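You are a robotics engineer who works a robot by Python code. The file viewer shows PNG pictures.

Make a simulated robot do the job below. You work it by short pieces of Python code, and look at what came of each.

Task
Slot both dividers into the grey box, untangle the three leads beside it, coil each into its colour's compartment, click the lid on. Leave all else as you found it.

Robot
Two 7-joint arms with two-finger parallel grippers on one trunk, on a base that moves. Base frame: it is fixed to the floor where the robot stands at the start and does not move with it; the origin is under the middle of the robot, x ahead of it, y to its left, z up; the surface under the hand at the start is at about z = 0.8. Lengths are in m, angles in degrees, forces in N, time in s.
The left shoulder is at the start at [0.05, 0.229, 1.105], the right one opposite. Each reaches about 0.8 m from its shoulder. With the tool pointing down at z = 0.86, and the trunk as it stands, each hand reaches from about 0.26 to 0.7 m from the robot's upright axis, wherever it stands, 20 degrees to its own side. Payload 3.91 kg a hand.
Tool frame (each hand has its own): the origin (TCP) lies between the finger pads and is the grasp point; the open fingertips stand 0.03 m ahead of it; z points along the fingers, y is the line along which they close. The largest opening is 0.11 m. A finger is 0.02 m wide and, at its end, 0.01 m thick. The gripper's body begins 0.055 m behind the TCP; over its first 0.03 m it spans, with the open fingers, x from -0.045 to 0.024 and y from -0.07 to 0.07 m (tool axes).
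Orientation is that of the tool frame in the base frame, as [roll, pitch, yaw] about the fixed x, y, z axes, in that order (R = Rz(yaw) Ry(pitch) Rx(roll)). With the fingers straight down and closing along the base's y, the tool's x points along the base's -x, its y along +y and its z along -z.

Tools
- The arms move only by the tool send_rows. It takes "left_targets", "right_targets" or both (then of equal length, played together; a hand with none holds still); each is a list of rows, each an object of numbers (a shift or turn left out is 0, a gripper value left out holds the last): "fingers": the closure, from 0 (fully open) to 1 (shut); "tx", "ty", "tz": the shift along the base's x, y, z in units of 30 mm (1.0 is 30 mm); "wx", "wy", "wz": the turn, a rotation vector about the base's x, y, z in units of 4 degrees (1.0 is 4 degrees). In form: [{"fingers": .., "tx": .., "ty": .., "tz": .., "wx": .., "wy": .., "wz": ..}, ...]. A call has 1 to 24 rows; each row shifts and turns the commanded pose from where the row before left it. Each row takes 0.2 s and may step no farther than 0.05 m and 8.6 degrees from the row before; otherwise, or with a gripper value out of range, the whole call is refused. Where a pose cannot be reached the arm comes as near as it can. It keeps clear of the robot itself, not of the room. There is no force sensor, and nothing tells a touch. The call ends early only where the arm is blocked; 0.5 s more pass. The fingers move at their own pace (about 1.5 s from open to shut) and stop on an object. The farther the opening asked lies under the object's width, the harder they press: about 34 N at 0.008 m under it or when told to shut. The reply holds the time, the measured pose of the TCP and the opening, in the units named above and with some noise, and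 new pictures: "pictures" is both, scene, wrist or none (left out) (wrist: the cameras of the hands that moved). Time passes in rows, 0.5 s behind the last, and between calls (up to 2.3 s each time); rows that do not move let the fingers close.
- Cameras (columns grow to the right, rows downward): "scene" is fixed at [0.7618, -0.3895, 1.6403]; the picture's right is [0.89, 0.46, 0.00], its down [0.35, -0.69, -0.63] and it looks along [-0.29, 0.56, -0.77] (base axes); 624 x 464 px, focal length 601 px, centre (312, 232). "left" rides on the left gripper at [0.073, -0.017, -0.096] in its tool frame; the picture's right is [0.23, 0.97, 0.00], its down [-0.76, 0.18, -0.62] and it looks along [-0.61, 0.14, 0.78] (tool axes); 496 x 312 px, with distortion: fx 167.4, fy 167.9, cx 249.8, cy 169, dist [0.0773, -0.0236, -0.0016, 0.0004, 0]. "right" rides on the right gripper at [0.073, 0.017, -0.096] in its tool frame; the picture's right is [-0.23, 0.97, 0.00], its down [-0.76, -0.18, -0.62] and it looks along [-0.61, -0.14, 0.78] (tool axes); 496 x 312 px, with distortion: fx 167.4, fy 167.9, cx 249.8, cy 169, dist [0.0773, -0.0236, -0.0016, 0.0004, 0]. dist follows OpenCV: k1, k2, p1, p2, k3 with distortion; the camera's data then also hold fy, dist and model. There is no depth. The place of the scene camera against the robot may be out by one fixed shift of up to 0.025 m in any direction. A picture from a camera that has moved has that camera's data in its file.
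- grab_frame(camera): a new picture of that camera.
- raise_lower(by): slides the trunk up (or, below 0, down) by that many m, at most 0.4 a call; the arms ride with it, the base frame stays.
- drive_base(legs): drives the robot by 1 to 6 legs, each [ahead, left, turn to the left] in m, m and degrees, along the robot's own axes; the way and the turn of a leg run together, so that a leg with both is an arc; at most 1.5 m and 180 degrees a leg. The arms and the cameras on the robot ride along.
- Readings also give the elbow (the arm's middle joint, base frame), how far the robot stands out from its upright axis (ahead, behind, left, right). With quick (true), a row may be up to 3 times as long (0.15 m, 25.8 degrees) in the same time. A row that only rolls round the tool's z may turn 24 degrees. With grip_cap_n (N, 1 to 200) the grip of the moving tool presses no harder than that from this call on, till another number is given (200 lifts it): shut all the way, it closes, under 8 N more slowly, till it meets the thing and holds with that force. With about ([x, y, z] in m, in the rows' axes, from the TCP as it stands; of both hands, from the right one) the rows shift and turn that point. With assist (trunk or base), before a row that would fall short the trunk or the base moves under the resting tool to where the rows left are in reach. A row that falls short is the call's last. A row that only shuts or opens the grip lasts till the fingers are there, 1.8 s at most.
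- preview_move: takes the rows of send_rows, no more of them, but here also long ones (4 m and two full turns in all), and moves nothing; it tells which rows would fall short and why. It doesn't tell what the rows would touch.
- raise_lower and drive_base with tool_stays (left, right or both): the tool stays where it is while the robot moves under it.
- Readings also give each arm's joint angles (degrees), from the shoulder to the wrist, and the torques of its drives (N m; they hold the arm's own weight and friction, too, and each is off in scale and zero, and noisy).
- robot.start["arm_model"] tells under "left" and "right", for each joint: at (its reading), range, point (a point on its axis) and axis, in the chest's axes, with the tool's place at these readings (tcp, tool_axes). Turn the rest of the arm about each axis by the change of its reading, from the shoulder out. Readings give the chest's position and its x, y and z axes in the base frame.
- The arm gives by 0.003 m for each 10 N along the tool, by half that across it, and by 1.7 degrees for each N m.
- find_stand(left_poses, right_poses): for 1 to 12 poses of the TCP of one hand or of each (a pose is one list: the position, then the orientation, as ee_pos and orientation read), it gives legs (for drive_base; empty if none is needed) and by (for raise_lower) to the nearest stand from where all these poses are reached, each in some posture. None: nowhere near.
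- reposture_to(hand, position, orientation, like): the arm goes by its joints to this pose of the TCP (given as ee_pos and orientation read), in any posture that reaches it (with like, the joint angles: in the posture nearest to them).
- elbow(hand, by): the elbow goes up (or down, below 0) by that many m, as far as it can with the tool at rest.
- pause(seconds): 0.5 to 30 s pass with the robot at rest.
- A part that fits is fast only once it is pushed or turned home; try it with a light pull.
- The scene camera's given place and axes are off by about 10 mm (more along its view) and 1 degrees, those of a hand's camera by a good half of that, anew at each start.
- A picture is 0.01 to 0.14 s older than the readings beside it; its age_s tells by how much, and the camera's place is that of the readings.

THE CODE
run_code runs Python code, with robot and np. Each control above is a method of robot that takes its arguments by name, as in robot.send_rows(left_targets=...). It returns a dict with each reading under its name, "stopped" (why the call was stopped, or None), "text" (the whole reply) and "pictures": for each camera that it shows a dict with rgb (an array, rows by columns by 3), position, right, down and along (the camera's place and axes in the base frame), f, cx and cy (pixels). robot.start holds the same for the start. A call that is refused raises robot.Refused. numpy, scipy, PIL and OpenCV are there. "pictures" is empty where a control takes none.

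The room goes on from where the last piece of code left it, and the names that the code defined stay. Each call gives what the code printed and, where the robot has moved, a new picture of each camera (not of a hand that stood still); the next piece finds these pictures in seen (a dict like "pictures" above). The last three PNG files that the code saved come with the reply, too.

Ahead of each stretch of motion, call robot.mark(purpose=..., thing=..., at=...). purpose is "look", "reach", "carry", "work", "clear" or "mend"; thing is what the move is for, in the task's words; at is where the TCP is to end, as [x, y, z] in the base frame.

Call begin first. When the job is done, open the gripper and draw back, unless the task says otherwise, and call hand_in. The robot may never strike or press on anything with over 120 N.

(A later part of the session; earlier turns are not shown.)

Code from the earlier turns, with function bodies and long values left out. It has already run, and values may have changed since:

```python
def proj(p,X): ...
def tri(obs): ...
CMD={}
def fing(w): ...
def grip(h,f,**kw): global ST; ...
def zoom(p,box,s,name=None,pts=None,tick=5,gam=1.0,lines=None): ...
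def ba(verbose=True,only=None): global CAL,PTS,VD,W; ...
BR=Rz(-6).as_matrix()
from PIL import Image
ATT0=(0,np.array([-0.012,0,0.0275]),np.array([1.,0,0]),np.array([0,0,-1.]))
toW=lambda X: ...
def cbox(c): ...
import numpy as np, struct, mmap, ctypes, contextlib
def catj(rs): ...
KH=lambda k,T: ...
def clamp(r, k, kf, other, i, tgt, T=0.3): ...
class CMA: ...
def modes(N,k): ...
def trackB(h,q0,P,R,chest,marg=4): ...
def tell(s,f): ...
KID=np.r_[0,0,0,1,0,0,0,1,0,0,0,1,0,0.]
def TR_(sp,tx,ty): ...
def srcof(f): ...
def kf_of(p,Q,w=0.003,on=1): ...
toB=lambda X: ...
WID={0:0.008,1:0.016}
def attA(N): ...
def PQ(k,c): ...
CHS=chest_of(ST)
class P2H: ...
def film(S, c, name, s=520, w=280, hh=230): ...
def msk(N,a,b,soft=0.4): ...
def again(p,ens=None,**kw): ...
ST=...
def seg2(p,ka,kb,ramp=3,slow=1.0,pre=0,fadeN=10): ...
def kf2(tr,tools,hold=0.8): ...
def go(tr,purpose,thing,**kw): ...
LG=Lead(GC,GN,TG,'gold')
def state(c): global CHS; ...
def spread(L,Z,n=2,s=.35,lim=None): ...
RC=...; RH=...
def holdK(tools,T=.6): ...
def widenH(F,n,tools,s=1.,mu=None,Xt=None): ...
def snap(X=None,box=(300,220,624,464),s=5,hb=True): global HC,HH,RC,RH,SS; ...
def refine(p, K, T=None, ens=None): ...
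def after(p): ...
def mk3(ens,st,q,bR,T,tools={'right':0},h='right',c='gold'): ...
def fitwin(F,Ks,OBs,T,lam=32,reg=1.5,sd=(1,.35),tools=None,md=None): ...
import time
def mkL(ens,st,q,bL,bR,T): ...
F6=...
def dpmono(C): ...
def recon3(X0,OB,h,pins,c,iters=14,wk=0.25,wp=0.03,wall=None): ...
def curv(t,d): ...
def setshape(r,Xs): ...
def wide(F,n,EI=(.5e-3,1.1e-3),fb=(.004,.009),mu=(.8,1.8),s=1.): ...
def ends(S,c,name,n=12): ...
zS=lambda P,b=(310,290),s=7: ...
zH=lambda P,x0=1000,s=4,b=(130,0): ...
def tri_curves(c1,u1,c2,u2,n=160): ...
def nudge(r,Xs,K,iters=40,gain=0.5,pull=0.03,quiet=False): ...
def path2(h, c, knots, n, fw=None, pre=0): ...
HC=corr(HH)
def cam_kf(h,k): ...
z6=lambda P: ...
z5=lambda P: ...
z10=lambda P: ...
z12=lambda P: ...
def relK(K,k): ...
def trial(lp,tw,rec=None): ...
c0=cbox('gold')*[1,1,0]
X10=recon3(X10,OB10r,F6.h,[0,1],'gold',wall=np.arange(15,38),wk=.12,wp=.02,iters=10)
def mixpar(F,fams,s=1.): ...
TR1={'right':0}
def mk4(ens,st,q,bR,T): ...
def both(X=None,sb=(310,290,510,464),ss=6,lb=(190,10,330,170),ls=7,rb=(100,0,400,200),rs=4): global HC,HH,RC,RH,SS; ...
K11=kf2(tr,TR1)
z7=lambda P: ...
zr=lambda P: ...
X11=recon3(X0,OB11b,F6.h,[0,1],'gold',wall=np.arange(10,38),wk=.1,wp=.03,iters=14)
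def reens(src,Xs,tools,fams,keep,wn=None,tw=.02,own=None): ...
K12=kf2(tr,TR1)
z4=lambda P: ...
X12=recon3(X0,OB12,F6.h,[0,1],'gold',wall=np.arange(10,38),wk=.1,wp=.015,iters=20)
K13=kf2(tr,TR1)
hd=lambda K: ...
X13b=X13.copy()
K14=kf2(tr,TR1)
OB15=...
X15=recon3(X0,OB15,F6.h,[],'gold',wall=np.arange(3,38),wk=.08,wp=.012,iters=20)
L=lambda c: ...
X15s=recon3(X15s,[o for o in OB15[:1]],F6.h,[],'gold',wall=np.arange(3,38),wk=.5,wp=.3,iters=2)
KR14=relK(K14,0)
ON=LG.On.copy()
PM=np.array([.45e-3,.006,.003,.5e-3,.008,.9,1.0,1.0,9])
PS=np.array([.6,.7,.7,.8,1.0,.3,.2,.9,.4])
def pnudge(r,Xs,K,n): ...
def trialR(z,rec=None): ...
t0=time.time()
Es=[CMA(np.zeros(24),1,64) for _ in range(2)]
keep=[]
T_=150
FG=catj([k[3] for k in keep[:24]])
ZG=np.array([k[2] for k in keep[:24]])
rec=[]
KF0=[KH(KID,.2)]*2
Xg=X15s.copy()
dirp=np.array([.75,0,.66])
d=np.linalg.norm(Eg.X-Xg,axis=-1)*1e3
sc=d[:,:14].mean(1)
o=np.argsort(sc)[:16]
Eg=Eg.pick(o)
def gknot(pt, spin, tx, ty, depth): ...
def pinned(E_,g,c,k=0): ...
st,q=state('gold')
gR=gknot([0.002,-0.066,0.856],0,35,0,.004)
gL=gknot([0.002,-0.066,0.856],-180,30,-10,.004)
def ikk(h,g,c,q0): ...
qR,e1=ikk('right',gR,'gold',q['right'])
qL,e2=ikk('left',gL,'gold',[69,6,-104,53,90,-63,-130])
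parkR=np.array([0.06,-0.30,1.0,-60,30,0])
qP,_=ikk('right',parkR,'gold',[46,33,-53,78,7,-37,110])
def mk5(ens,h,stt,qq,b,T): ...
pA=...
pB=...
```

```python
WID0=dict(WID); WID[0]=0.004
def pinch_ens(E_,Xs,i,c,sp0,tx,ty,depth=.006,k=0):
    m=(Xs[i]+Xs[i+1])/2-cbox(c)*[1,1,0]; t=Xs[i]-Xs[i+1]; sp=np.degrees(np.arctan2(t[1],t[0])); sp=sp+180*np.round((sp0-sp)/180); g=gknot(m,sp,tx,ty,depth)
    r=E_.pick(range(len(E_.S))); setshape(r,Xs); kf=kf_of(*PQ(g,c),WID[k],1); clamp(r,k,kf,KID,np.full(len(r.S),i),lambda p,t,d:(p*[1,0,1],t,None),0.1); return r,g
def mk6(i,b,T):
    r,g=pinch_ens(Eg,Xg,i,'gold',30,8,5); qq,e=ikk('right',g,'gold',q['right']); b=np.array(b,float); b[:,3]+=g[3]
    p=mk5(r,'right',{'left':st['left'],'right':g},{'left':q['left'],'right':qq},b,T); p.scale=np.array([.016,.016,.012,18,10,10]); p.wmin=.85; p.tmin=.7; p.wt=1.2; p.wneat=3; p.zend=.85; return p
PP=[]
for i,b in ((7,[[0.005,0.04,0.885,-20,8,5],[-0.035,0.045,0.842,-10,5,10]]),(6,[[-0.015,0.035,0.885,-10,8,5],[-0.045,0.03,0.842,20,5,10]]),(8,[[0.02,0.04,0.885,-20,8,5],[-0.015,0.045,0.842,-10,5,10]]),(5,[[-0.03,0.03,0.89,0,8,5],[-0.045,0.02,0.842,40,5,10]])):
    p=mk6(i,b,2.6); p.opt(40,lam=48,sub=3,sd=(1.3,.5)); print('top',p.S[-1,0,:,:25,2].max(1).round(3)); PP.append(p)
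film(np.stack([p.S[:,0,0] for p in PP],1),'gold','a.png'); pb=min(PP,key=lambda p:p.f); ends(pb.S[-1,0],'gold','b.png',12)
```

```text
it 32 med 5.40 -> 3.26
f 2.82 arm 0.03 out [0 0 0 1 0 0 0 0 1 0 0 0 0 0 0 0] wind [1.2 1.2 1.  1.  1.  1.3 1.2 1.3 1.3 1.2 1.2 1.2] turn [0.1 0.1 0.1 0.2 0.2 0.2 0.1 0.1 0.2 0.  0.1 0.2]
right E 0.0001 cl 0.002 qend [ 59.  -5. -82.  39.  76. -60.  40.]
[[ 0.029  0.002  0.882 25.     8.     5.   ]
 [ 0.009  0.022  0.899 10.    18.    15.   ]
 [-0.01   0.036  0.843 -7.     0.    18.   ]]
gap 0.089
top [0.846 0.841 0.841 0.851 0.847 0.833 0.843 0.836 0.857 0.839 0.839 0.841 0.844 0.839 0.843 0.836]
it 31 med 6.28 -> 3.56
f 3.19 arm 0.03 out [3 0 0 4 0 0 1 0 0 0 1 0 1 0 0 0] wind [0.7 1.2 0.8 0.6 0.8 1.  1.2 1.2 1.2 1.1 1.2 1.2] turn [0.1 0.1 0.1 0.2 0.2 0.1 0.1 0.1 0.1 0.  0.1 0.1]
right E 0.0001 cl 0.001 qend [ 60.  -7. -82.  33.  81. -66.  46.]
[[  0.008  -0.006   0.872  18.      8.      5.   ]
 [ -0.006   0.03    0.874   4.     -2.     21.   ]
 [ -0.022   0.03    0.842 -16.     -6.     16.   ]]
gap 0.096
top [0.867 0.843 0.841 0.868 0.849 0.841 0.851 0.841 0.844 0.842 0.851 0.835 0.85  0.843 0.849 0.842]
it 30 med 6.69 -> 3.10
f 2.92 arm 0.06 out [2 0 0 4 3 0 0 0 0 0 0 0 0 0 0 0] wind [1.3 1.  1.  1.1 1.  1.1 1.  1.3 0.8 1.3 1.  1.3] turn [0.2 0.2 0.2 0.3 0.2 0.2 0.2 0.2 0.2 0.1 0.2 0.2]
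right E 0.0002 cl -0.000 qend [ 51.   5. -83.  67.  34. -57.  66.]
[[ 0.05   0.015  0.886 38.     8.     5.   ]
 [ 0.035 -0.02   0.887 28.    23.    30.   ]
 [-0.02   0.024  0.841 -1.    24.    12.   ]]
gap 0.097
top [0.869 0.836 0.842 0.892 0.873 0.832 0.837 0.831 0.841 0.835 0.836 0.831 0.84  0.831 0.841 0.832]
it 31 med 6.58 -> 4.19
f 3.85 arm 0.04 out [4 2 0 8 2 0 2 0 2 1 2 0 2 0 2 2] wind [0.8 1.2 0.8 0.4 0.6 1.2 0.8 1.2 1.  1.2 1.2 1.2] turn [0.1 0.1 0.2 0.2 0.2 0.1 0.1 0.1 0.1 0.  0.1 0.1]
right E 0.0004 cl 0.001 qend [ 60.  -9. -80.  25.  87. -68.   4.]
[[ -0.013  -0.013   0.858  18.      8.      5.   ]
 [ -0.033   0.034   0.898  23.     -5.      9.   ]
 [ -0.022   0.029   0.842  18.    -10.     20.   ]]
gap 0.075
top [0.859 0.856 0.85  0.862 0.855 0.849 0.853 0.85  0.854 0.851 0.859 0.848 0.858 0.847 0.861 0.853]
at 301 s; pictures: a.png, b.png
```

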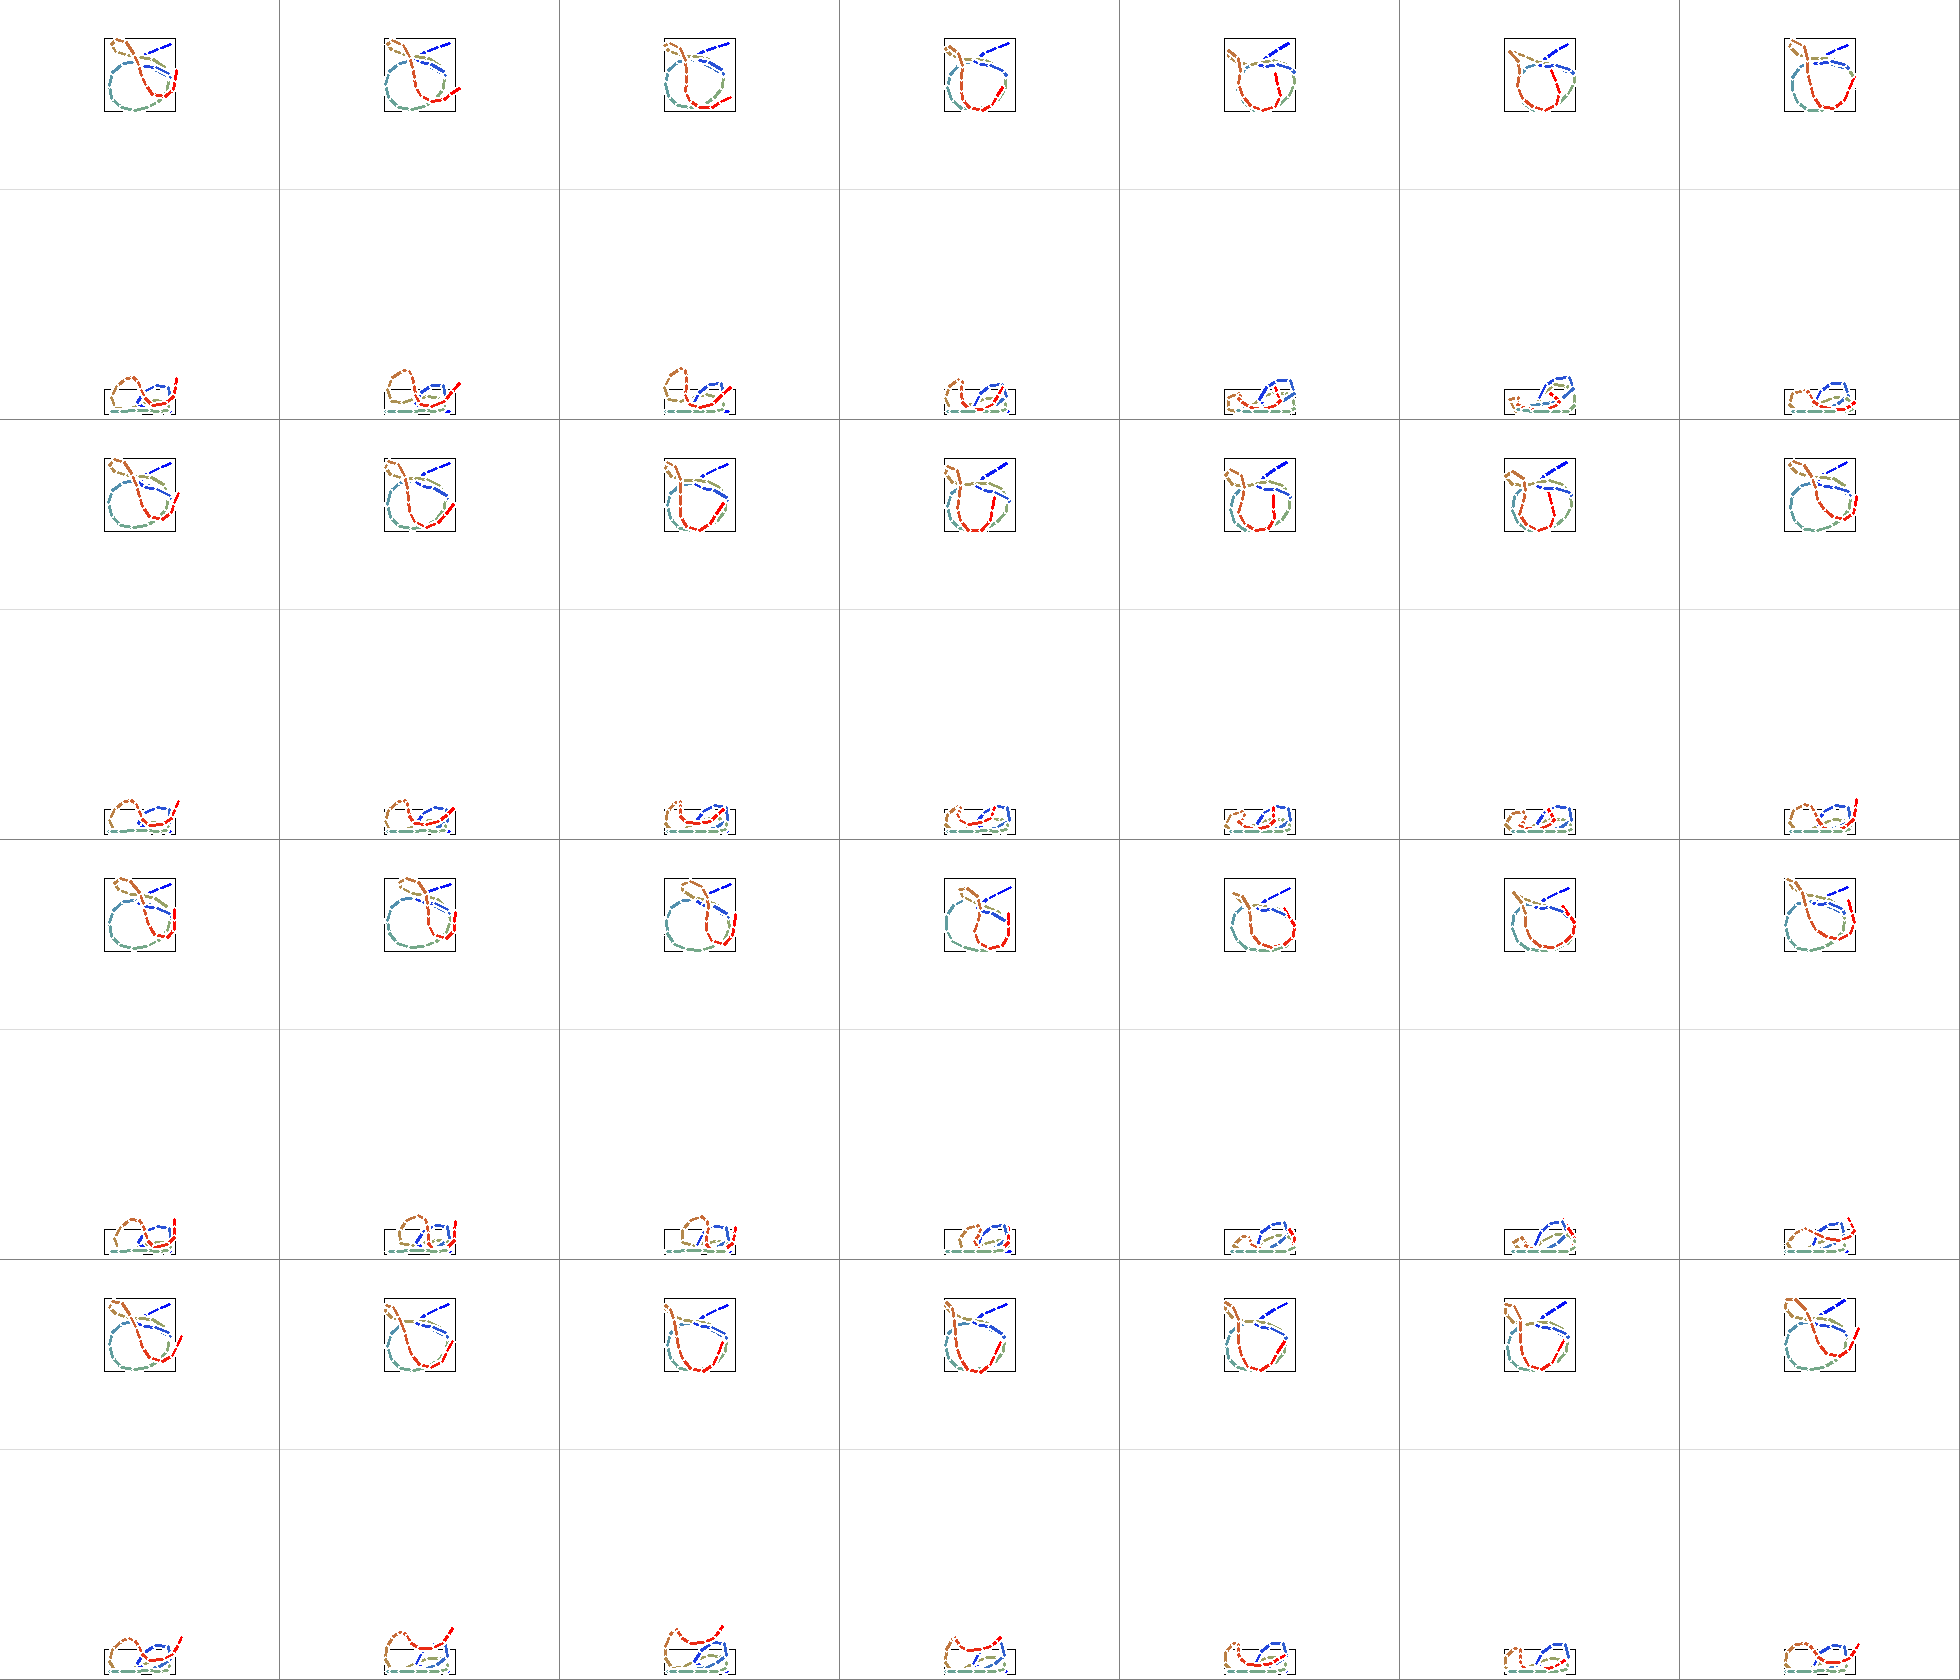

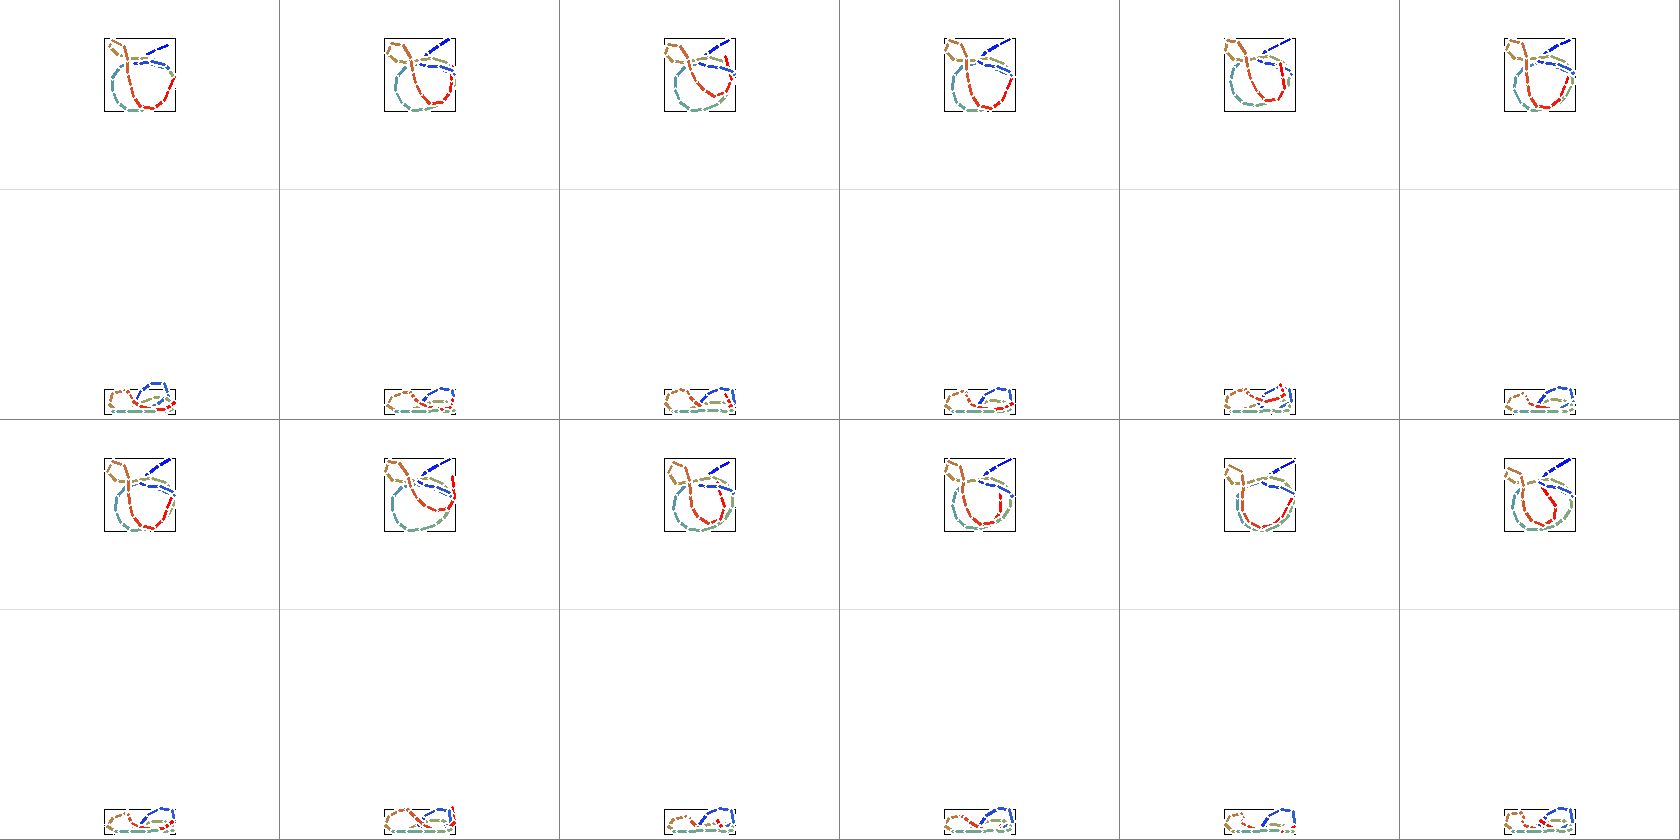

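```python
PG=again(PP[0]); PG.wt=.4; PG.opt(35,lam=48,sub=4,sd=(.7,.3)); print('top',PG.S[-1,0,:,:25,2].max(1).round(3))
g=PG.start['right']; zt=BR.T@TR_(*g[3:]).as_matrix()[:,2]; up=g.copy(); up[:3]-=zt*.028
tr=path2('right','gold',[up],11,fw=[0.022]); ok=go(tr,'mend','gold lead: its arch above the rim')
both(None,rb=(150,20,350,200),rs=6)
Pm=toW(c0+g[:3]+zt*.024); Image.fromarray(zoom(RH,(150,20,350,200),6,gam=.8,pts=[proj(RC,Pm[None])[0]],lines=[proj(RC,toW(Xg[:14]))])).save('c.png')
```

```text
it 23 med 3.21 -> 2.42
f 2.07 arm 0.03 out [0 0 0 0 0 0 0 0 0 0 0 0 0 0 0 0] wind [1.2 1.2 1.2 1.2 1.2 1.1 1.2 1.3 1.2 1.2 1.2 1.3] turn [0.1 0.1 0.1 0.1 0.1 0.2 0.1 0.2 0.1 0.1 0.1 0.2]
right E 0.0000 cl -0.000 qend [ 56.   2. -82.  52.  67. -55.  67.]
[[  0.029   0.002   0.882  25.      8.      5.   ]
 [  0.01    0.034   0.875   5.     16.     20.   ]
 [ -0.016   0.029   0.841 -25.      6.     20.   ]]
gap 0.093
top [0.837 0.838 0.837 0.841 0.841 0.838 0.842 0.83  0.837 0.837 0.841 0.827 0.84  0.837 0.836 0.836]
11 rows: every row is in reach
{'right': (np.float64(0.005), np.float64(8.1), 11)}
t 303.9 stopped None
right [0.7513, -0.0438, 0.9119] [179.9, 9.5, -155.1] open 0.0215 err mm [-0.2 -0.9  1.8] deg [ 0.  -0.1 -0.4]
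   J [72.1, -0.3, -95.9, 50.2, 75.8, -65.4, 23.2] T [13.96, -2.34, 5.99, -1.01, -0.41, 0.2, 0.1] elb [0.5118, -0.2556, 1.1827]
at 304 s; pictures: scene, right, a.png, b.png, c.png
```

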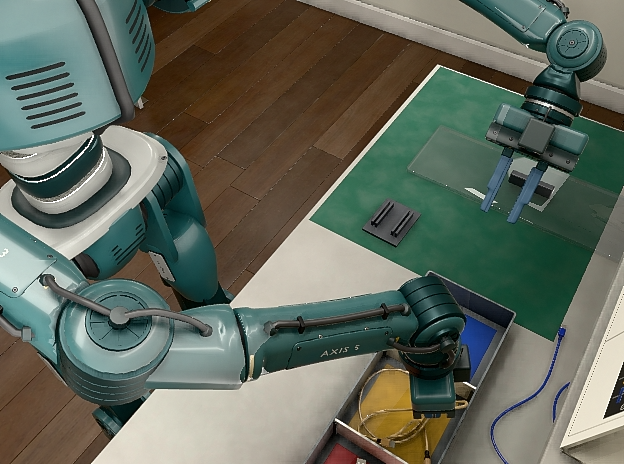

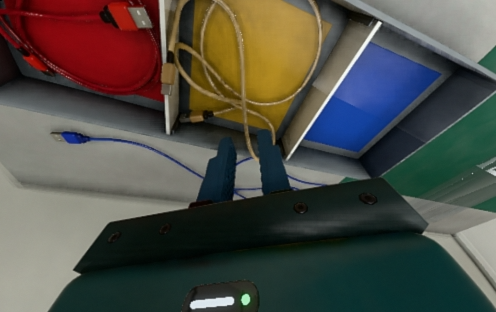

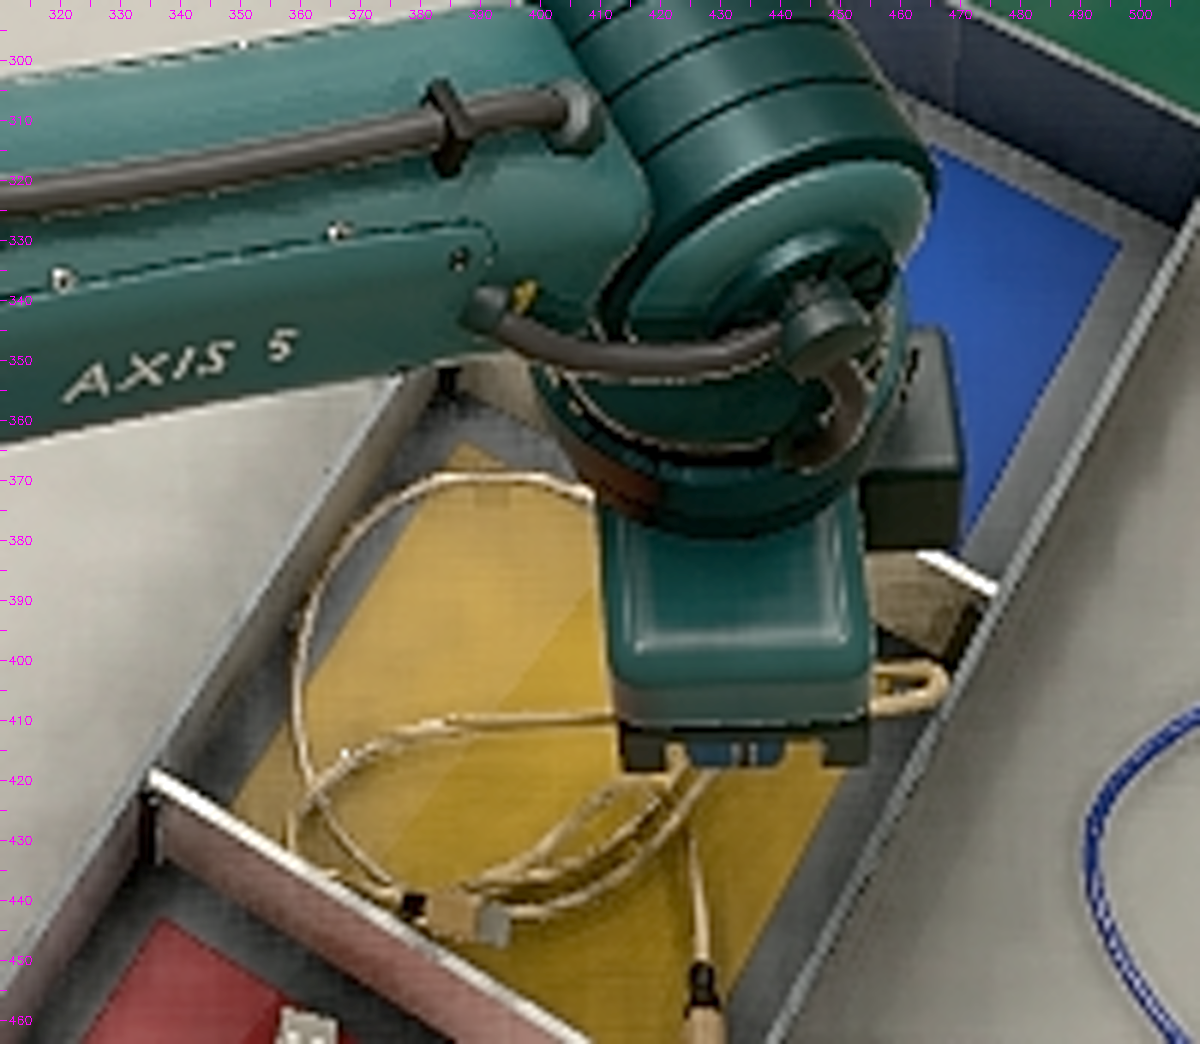

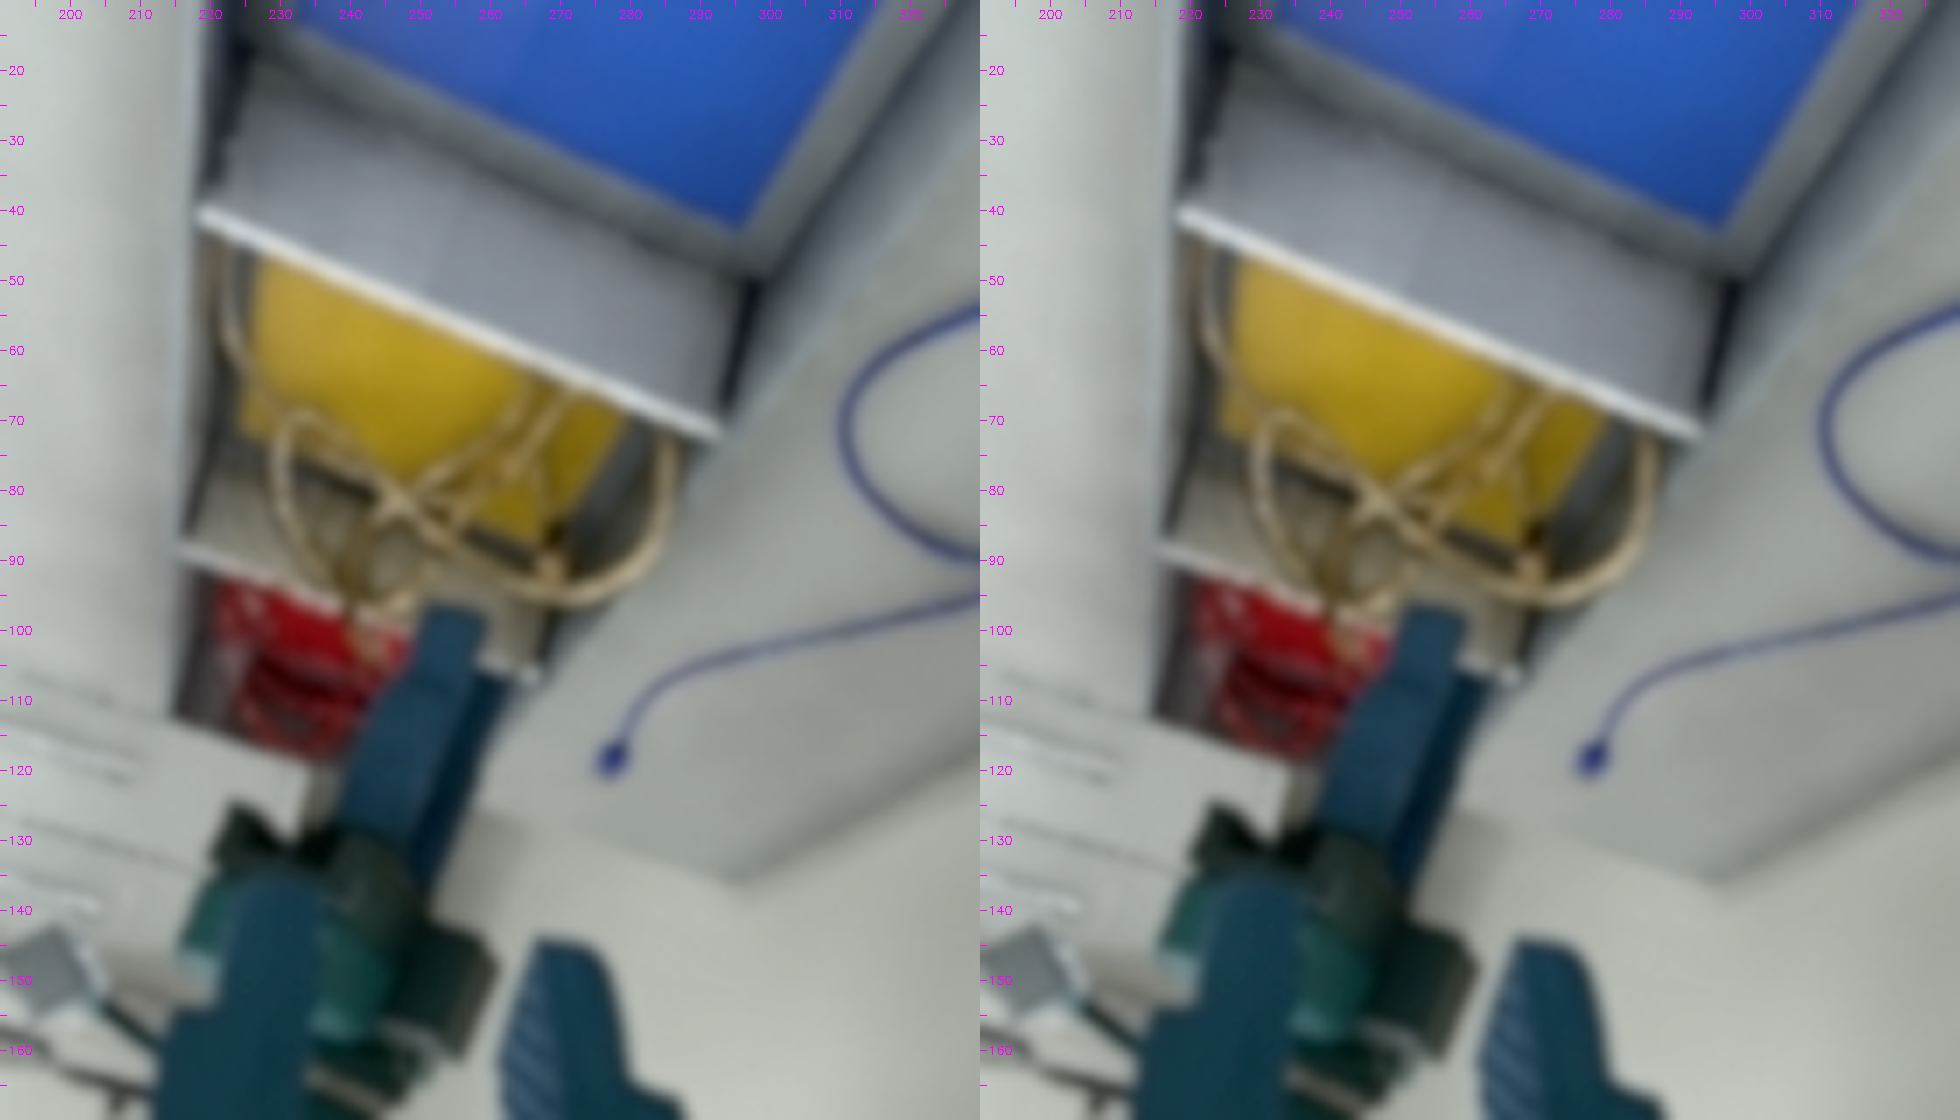

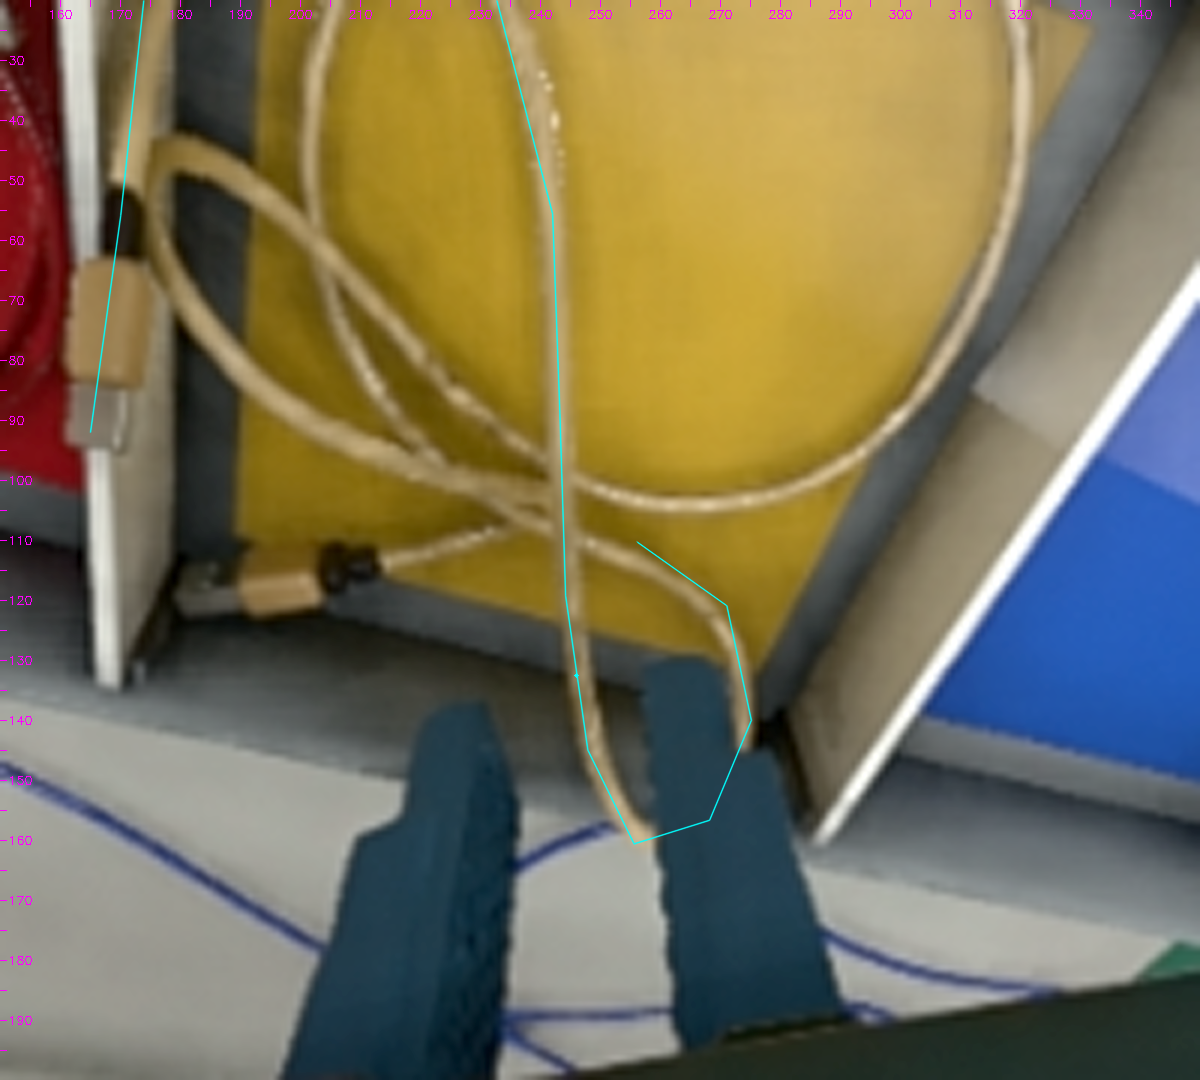

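```python
g2=g.copy(); g2[2]-=.002
tr=path2('right','gold',[g2],4,fw=[0.016]); go(tr,'mend','gold lead: its arch above the rim'); r=grip('right',1.0)
w=ST['right_opening'] if 'right_opening' in ST else None; print(w)
if 0.0015<w<0.007:
    tr=seg2(PG,0,PG.n,fadeN=8); K16=kf2(tr,TR1); go(tr,'mend','gold lead: bend its arch down into the compartment')
both(None,rb=(100,0,400,200),rs=5)
```

```text
4 rows: every row is in reach
{'right': (np.float64(0.011), np.float64(0.0), 4)}
t 305.0 stopped None
right [0.7564, -0.0411, 0.8804] [179.9, 9.5, -155.1] open 0.0165 err mm [ 0.7 -0.2 -0. ] deg [ 0.  -0.1 -0.4]
   J [68.7, -4.1, -95.7, 41.4, 75.3, -62.6, 18.9] T [13.57, -2.3, 5.24, 0.2, -0.28, 0.36, 0.02] elb [0.5034, -0.2276, 1.1668]
t 305.6 stopped None
right [0.7563, -0.041, 0.8804] [179.9, 9.5, -155.1] open 0.0022 err mm [ 0.6 -0.1 -0. ] deg [ 0.  -0.1 -0.4]
   J [68.7, -4.1, -95.7, 41.4, 75.3, -62.5, 18.9] T [13.96, -3.4, 4.81, -0.14, -0.23, 0.35, 0.09] elb [0.5034, -0.2276, 1.1668]
0.0022
13 rows: every row is in reach
{'right': (np.float64(0.009), np.float64(7.1), 13)}
t 308.7 stopped None
right [0.7132, -0.011, 0.8405] [159.2, -0.6, 154.4] open 0.0021 err mm [-0.6 -1.7 -0.2] deg [-0.1  0.2 -0.4]
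   J [59.9, 3.1, -90.0, 52.8, 74.3, -51.6, 69.4] T [11.9, -2.91, 6.32, 2.02, -0.02, 0.5, 0.03] elb [0.4841, -0.2674, 1.1272]
at 309 s; pictures: scene, right, a.png, b.png, c.png
```

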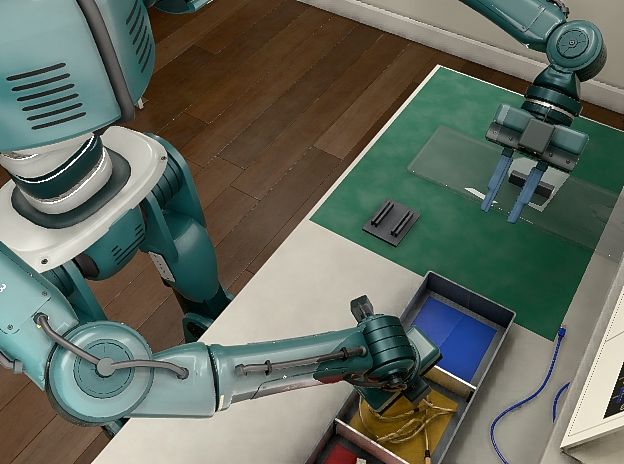

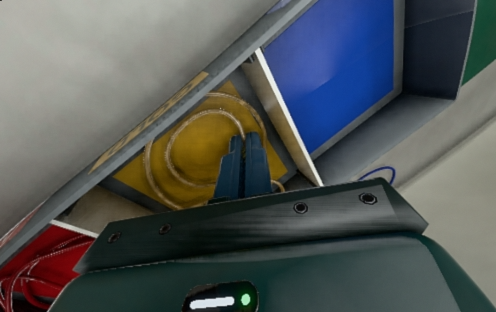

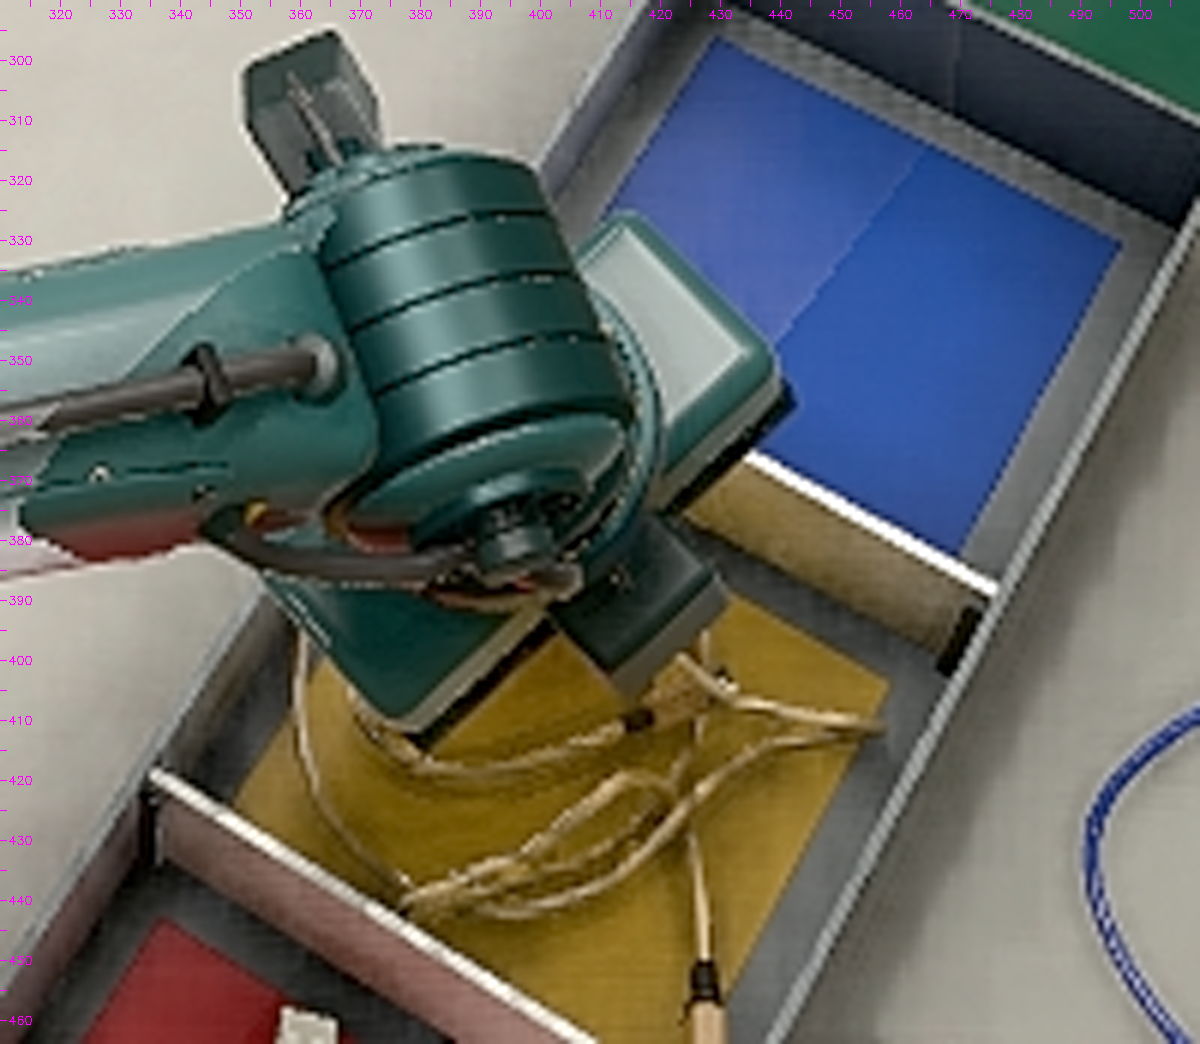

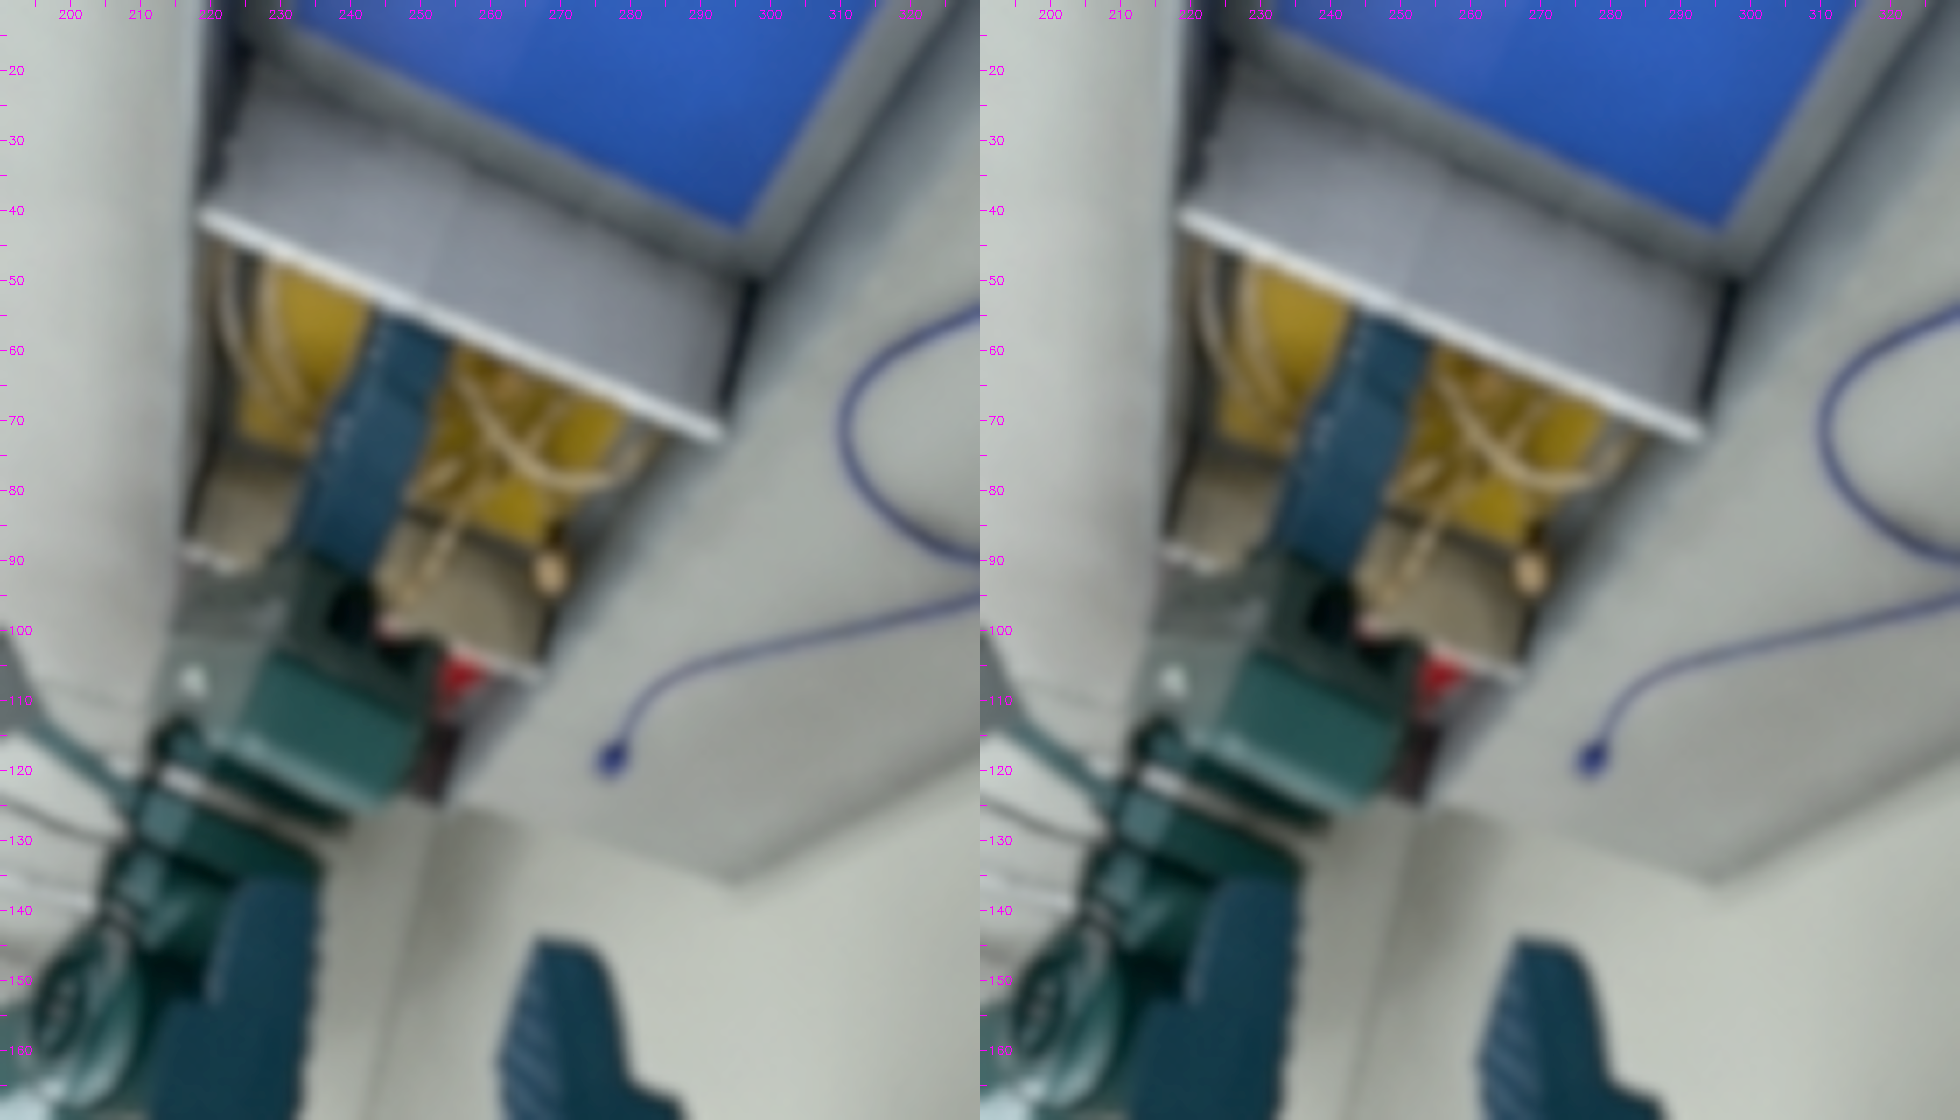

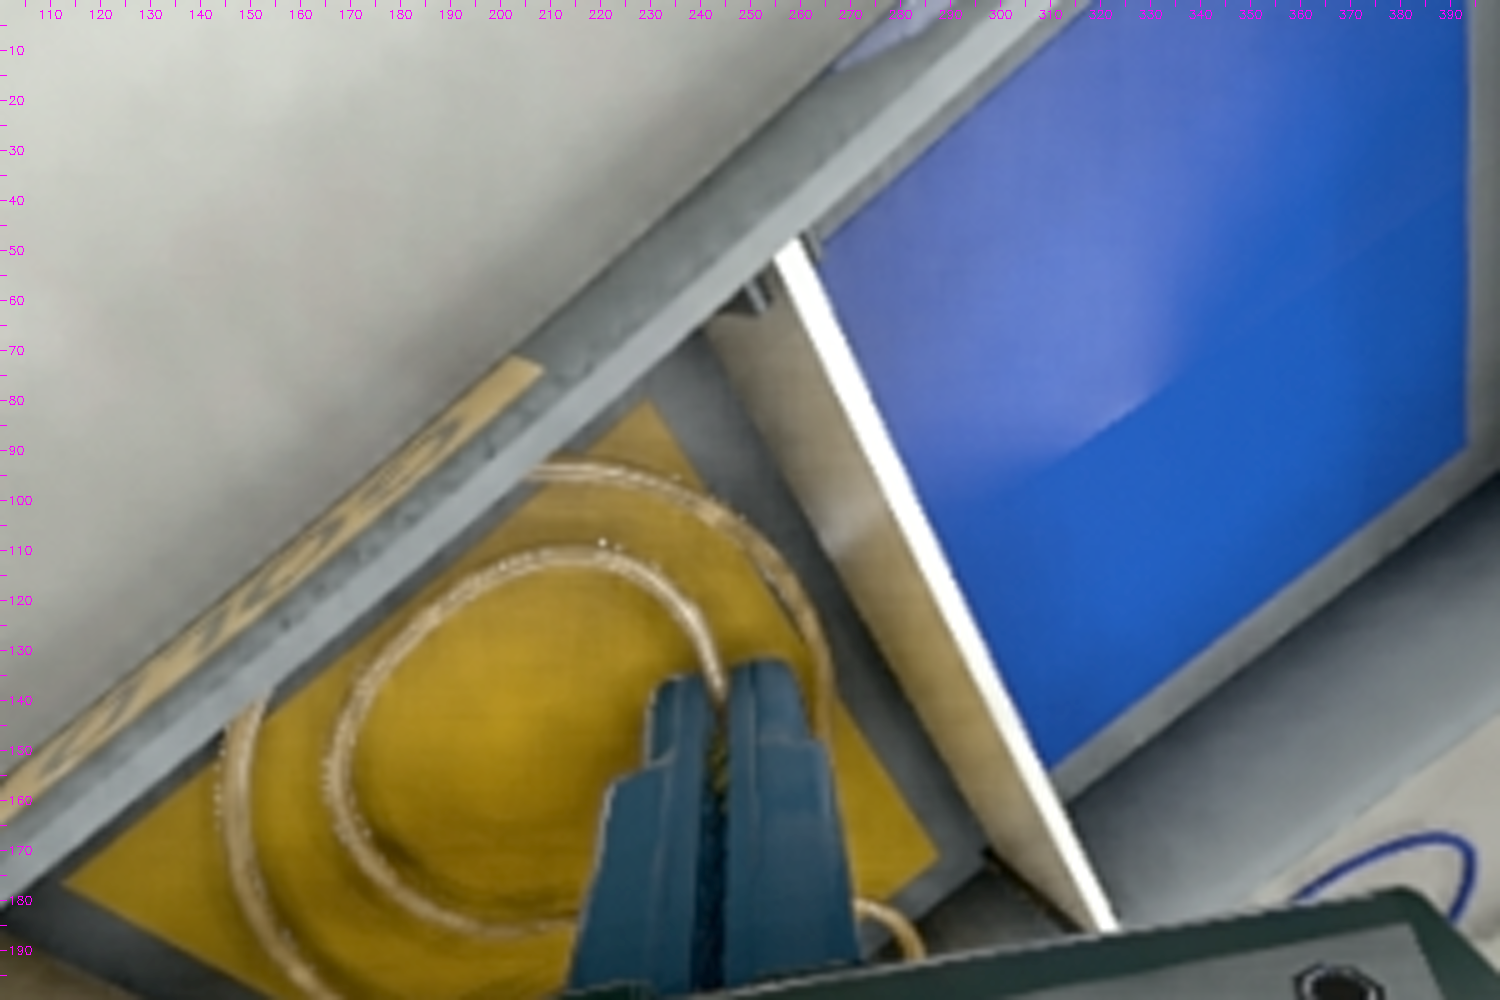

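```python
WID.update(WID0)
st,q=state('gold'); g=st['right']; zt=BR.T@TR_(*g[3:]).as_matrix()[:,2]
robot.mark(purpose='clear',thing='gold lead',at=(CMD['right'][0]+[0,0,.08]).round(3).tolist())
grip('right',fing(0.013))
a=g.copy(); a[:3]-=zt*.05; b=np.r_[a[:3]+[-0.005,-0.02,.045],-20,10,15]
tr=path2('right','gold',[a,b],7); ok=go(tr,'clear','gold lead')
both(None,rb=(100,40,400,200),rs=5)
```

```text
t 309.4 stopped None
right [0.7131, -0.0109, 0.8406] [159.3, -0.8, 154.6] open 0.013 err mm [-0.7 -1.6 -0.1] deg [-0.1  0.4 -0.2]
   J [59.9, 3.0, -89.9, 52.8, 74.3, -51.7, 69.3] T [12.45, -2.56, 6.46, 1.75, -0.12, 0.59, 0.08] elb [0.4841, -0.2674, 1.1272]
7 rows: every row is in reach
{'right': (np.float64(0.02), np.float64(3.4), 7)}
t 311.7 stopped None
right [0.698, -0.0459, 0.9345] [162.9, 6.1, 158.9] open 0.0129 err mm [-1.5 -0.9  2.1] deg [ 0.  -0.1 -0.2]
   J [69.9, 15.1, -91.6, 78.5, 68.9, -61.9, 80.5] T [12.97, -1.37, 8.32, 1.13, -0.17, 0.57, -0.02] elb [0.4928, -0.3331, 1.1744]
at 312 s; pictures: scene, right, a.png, b.png, c.png
```

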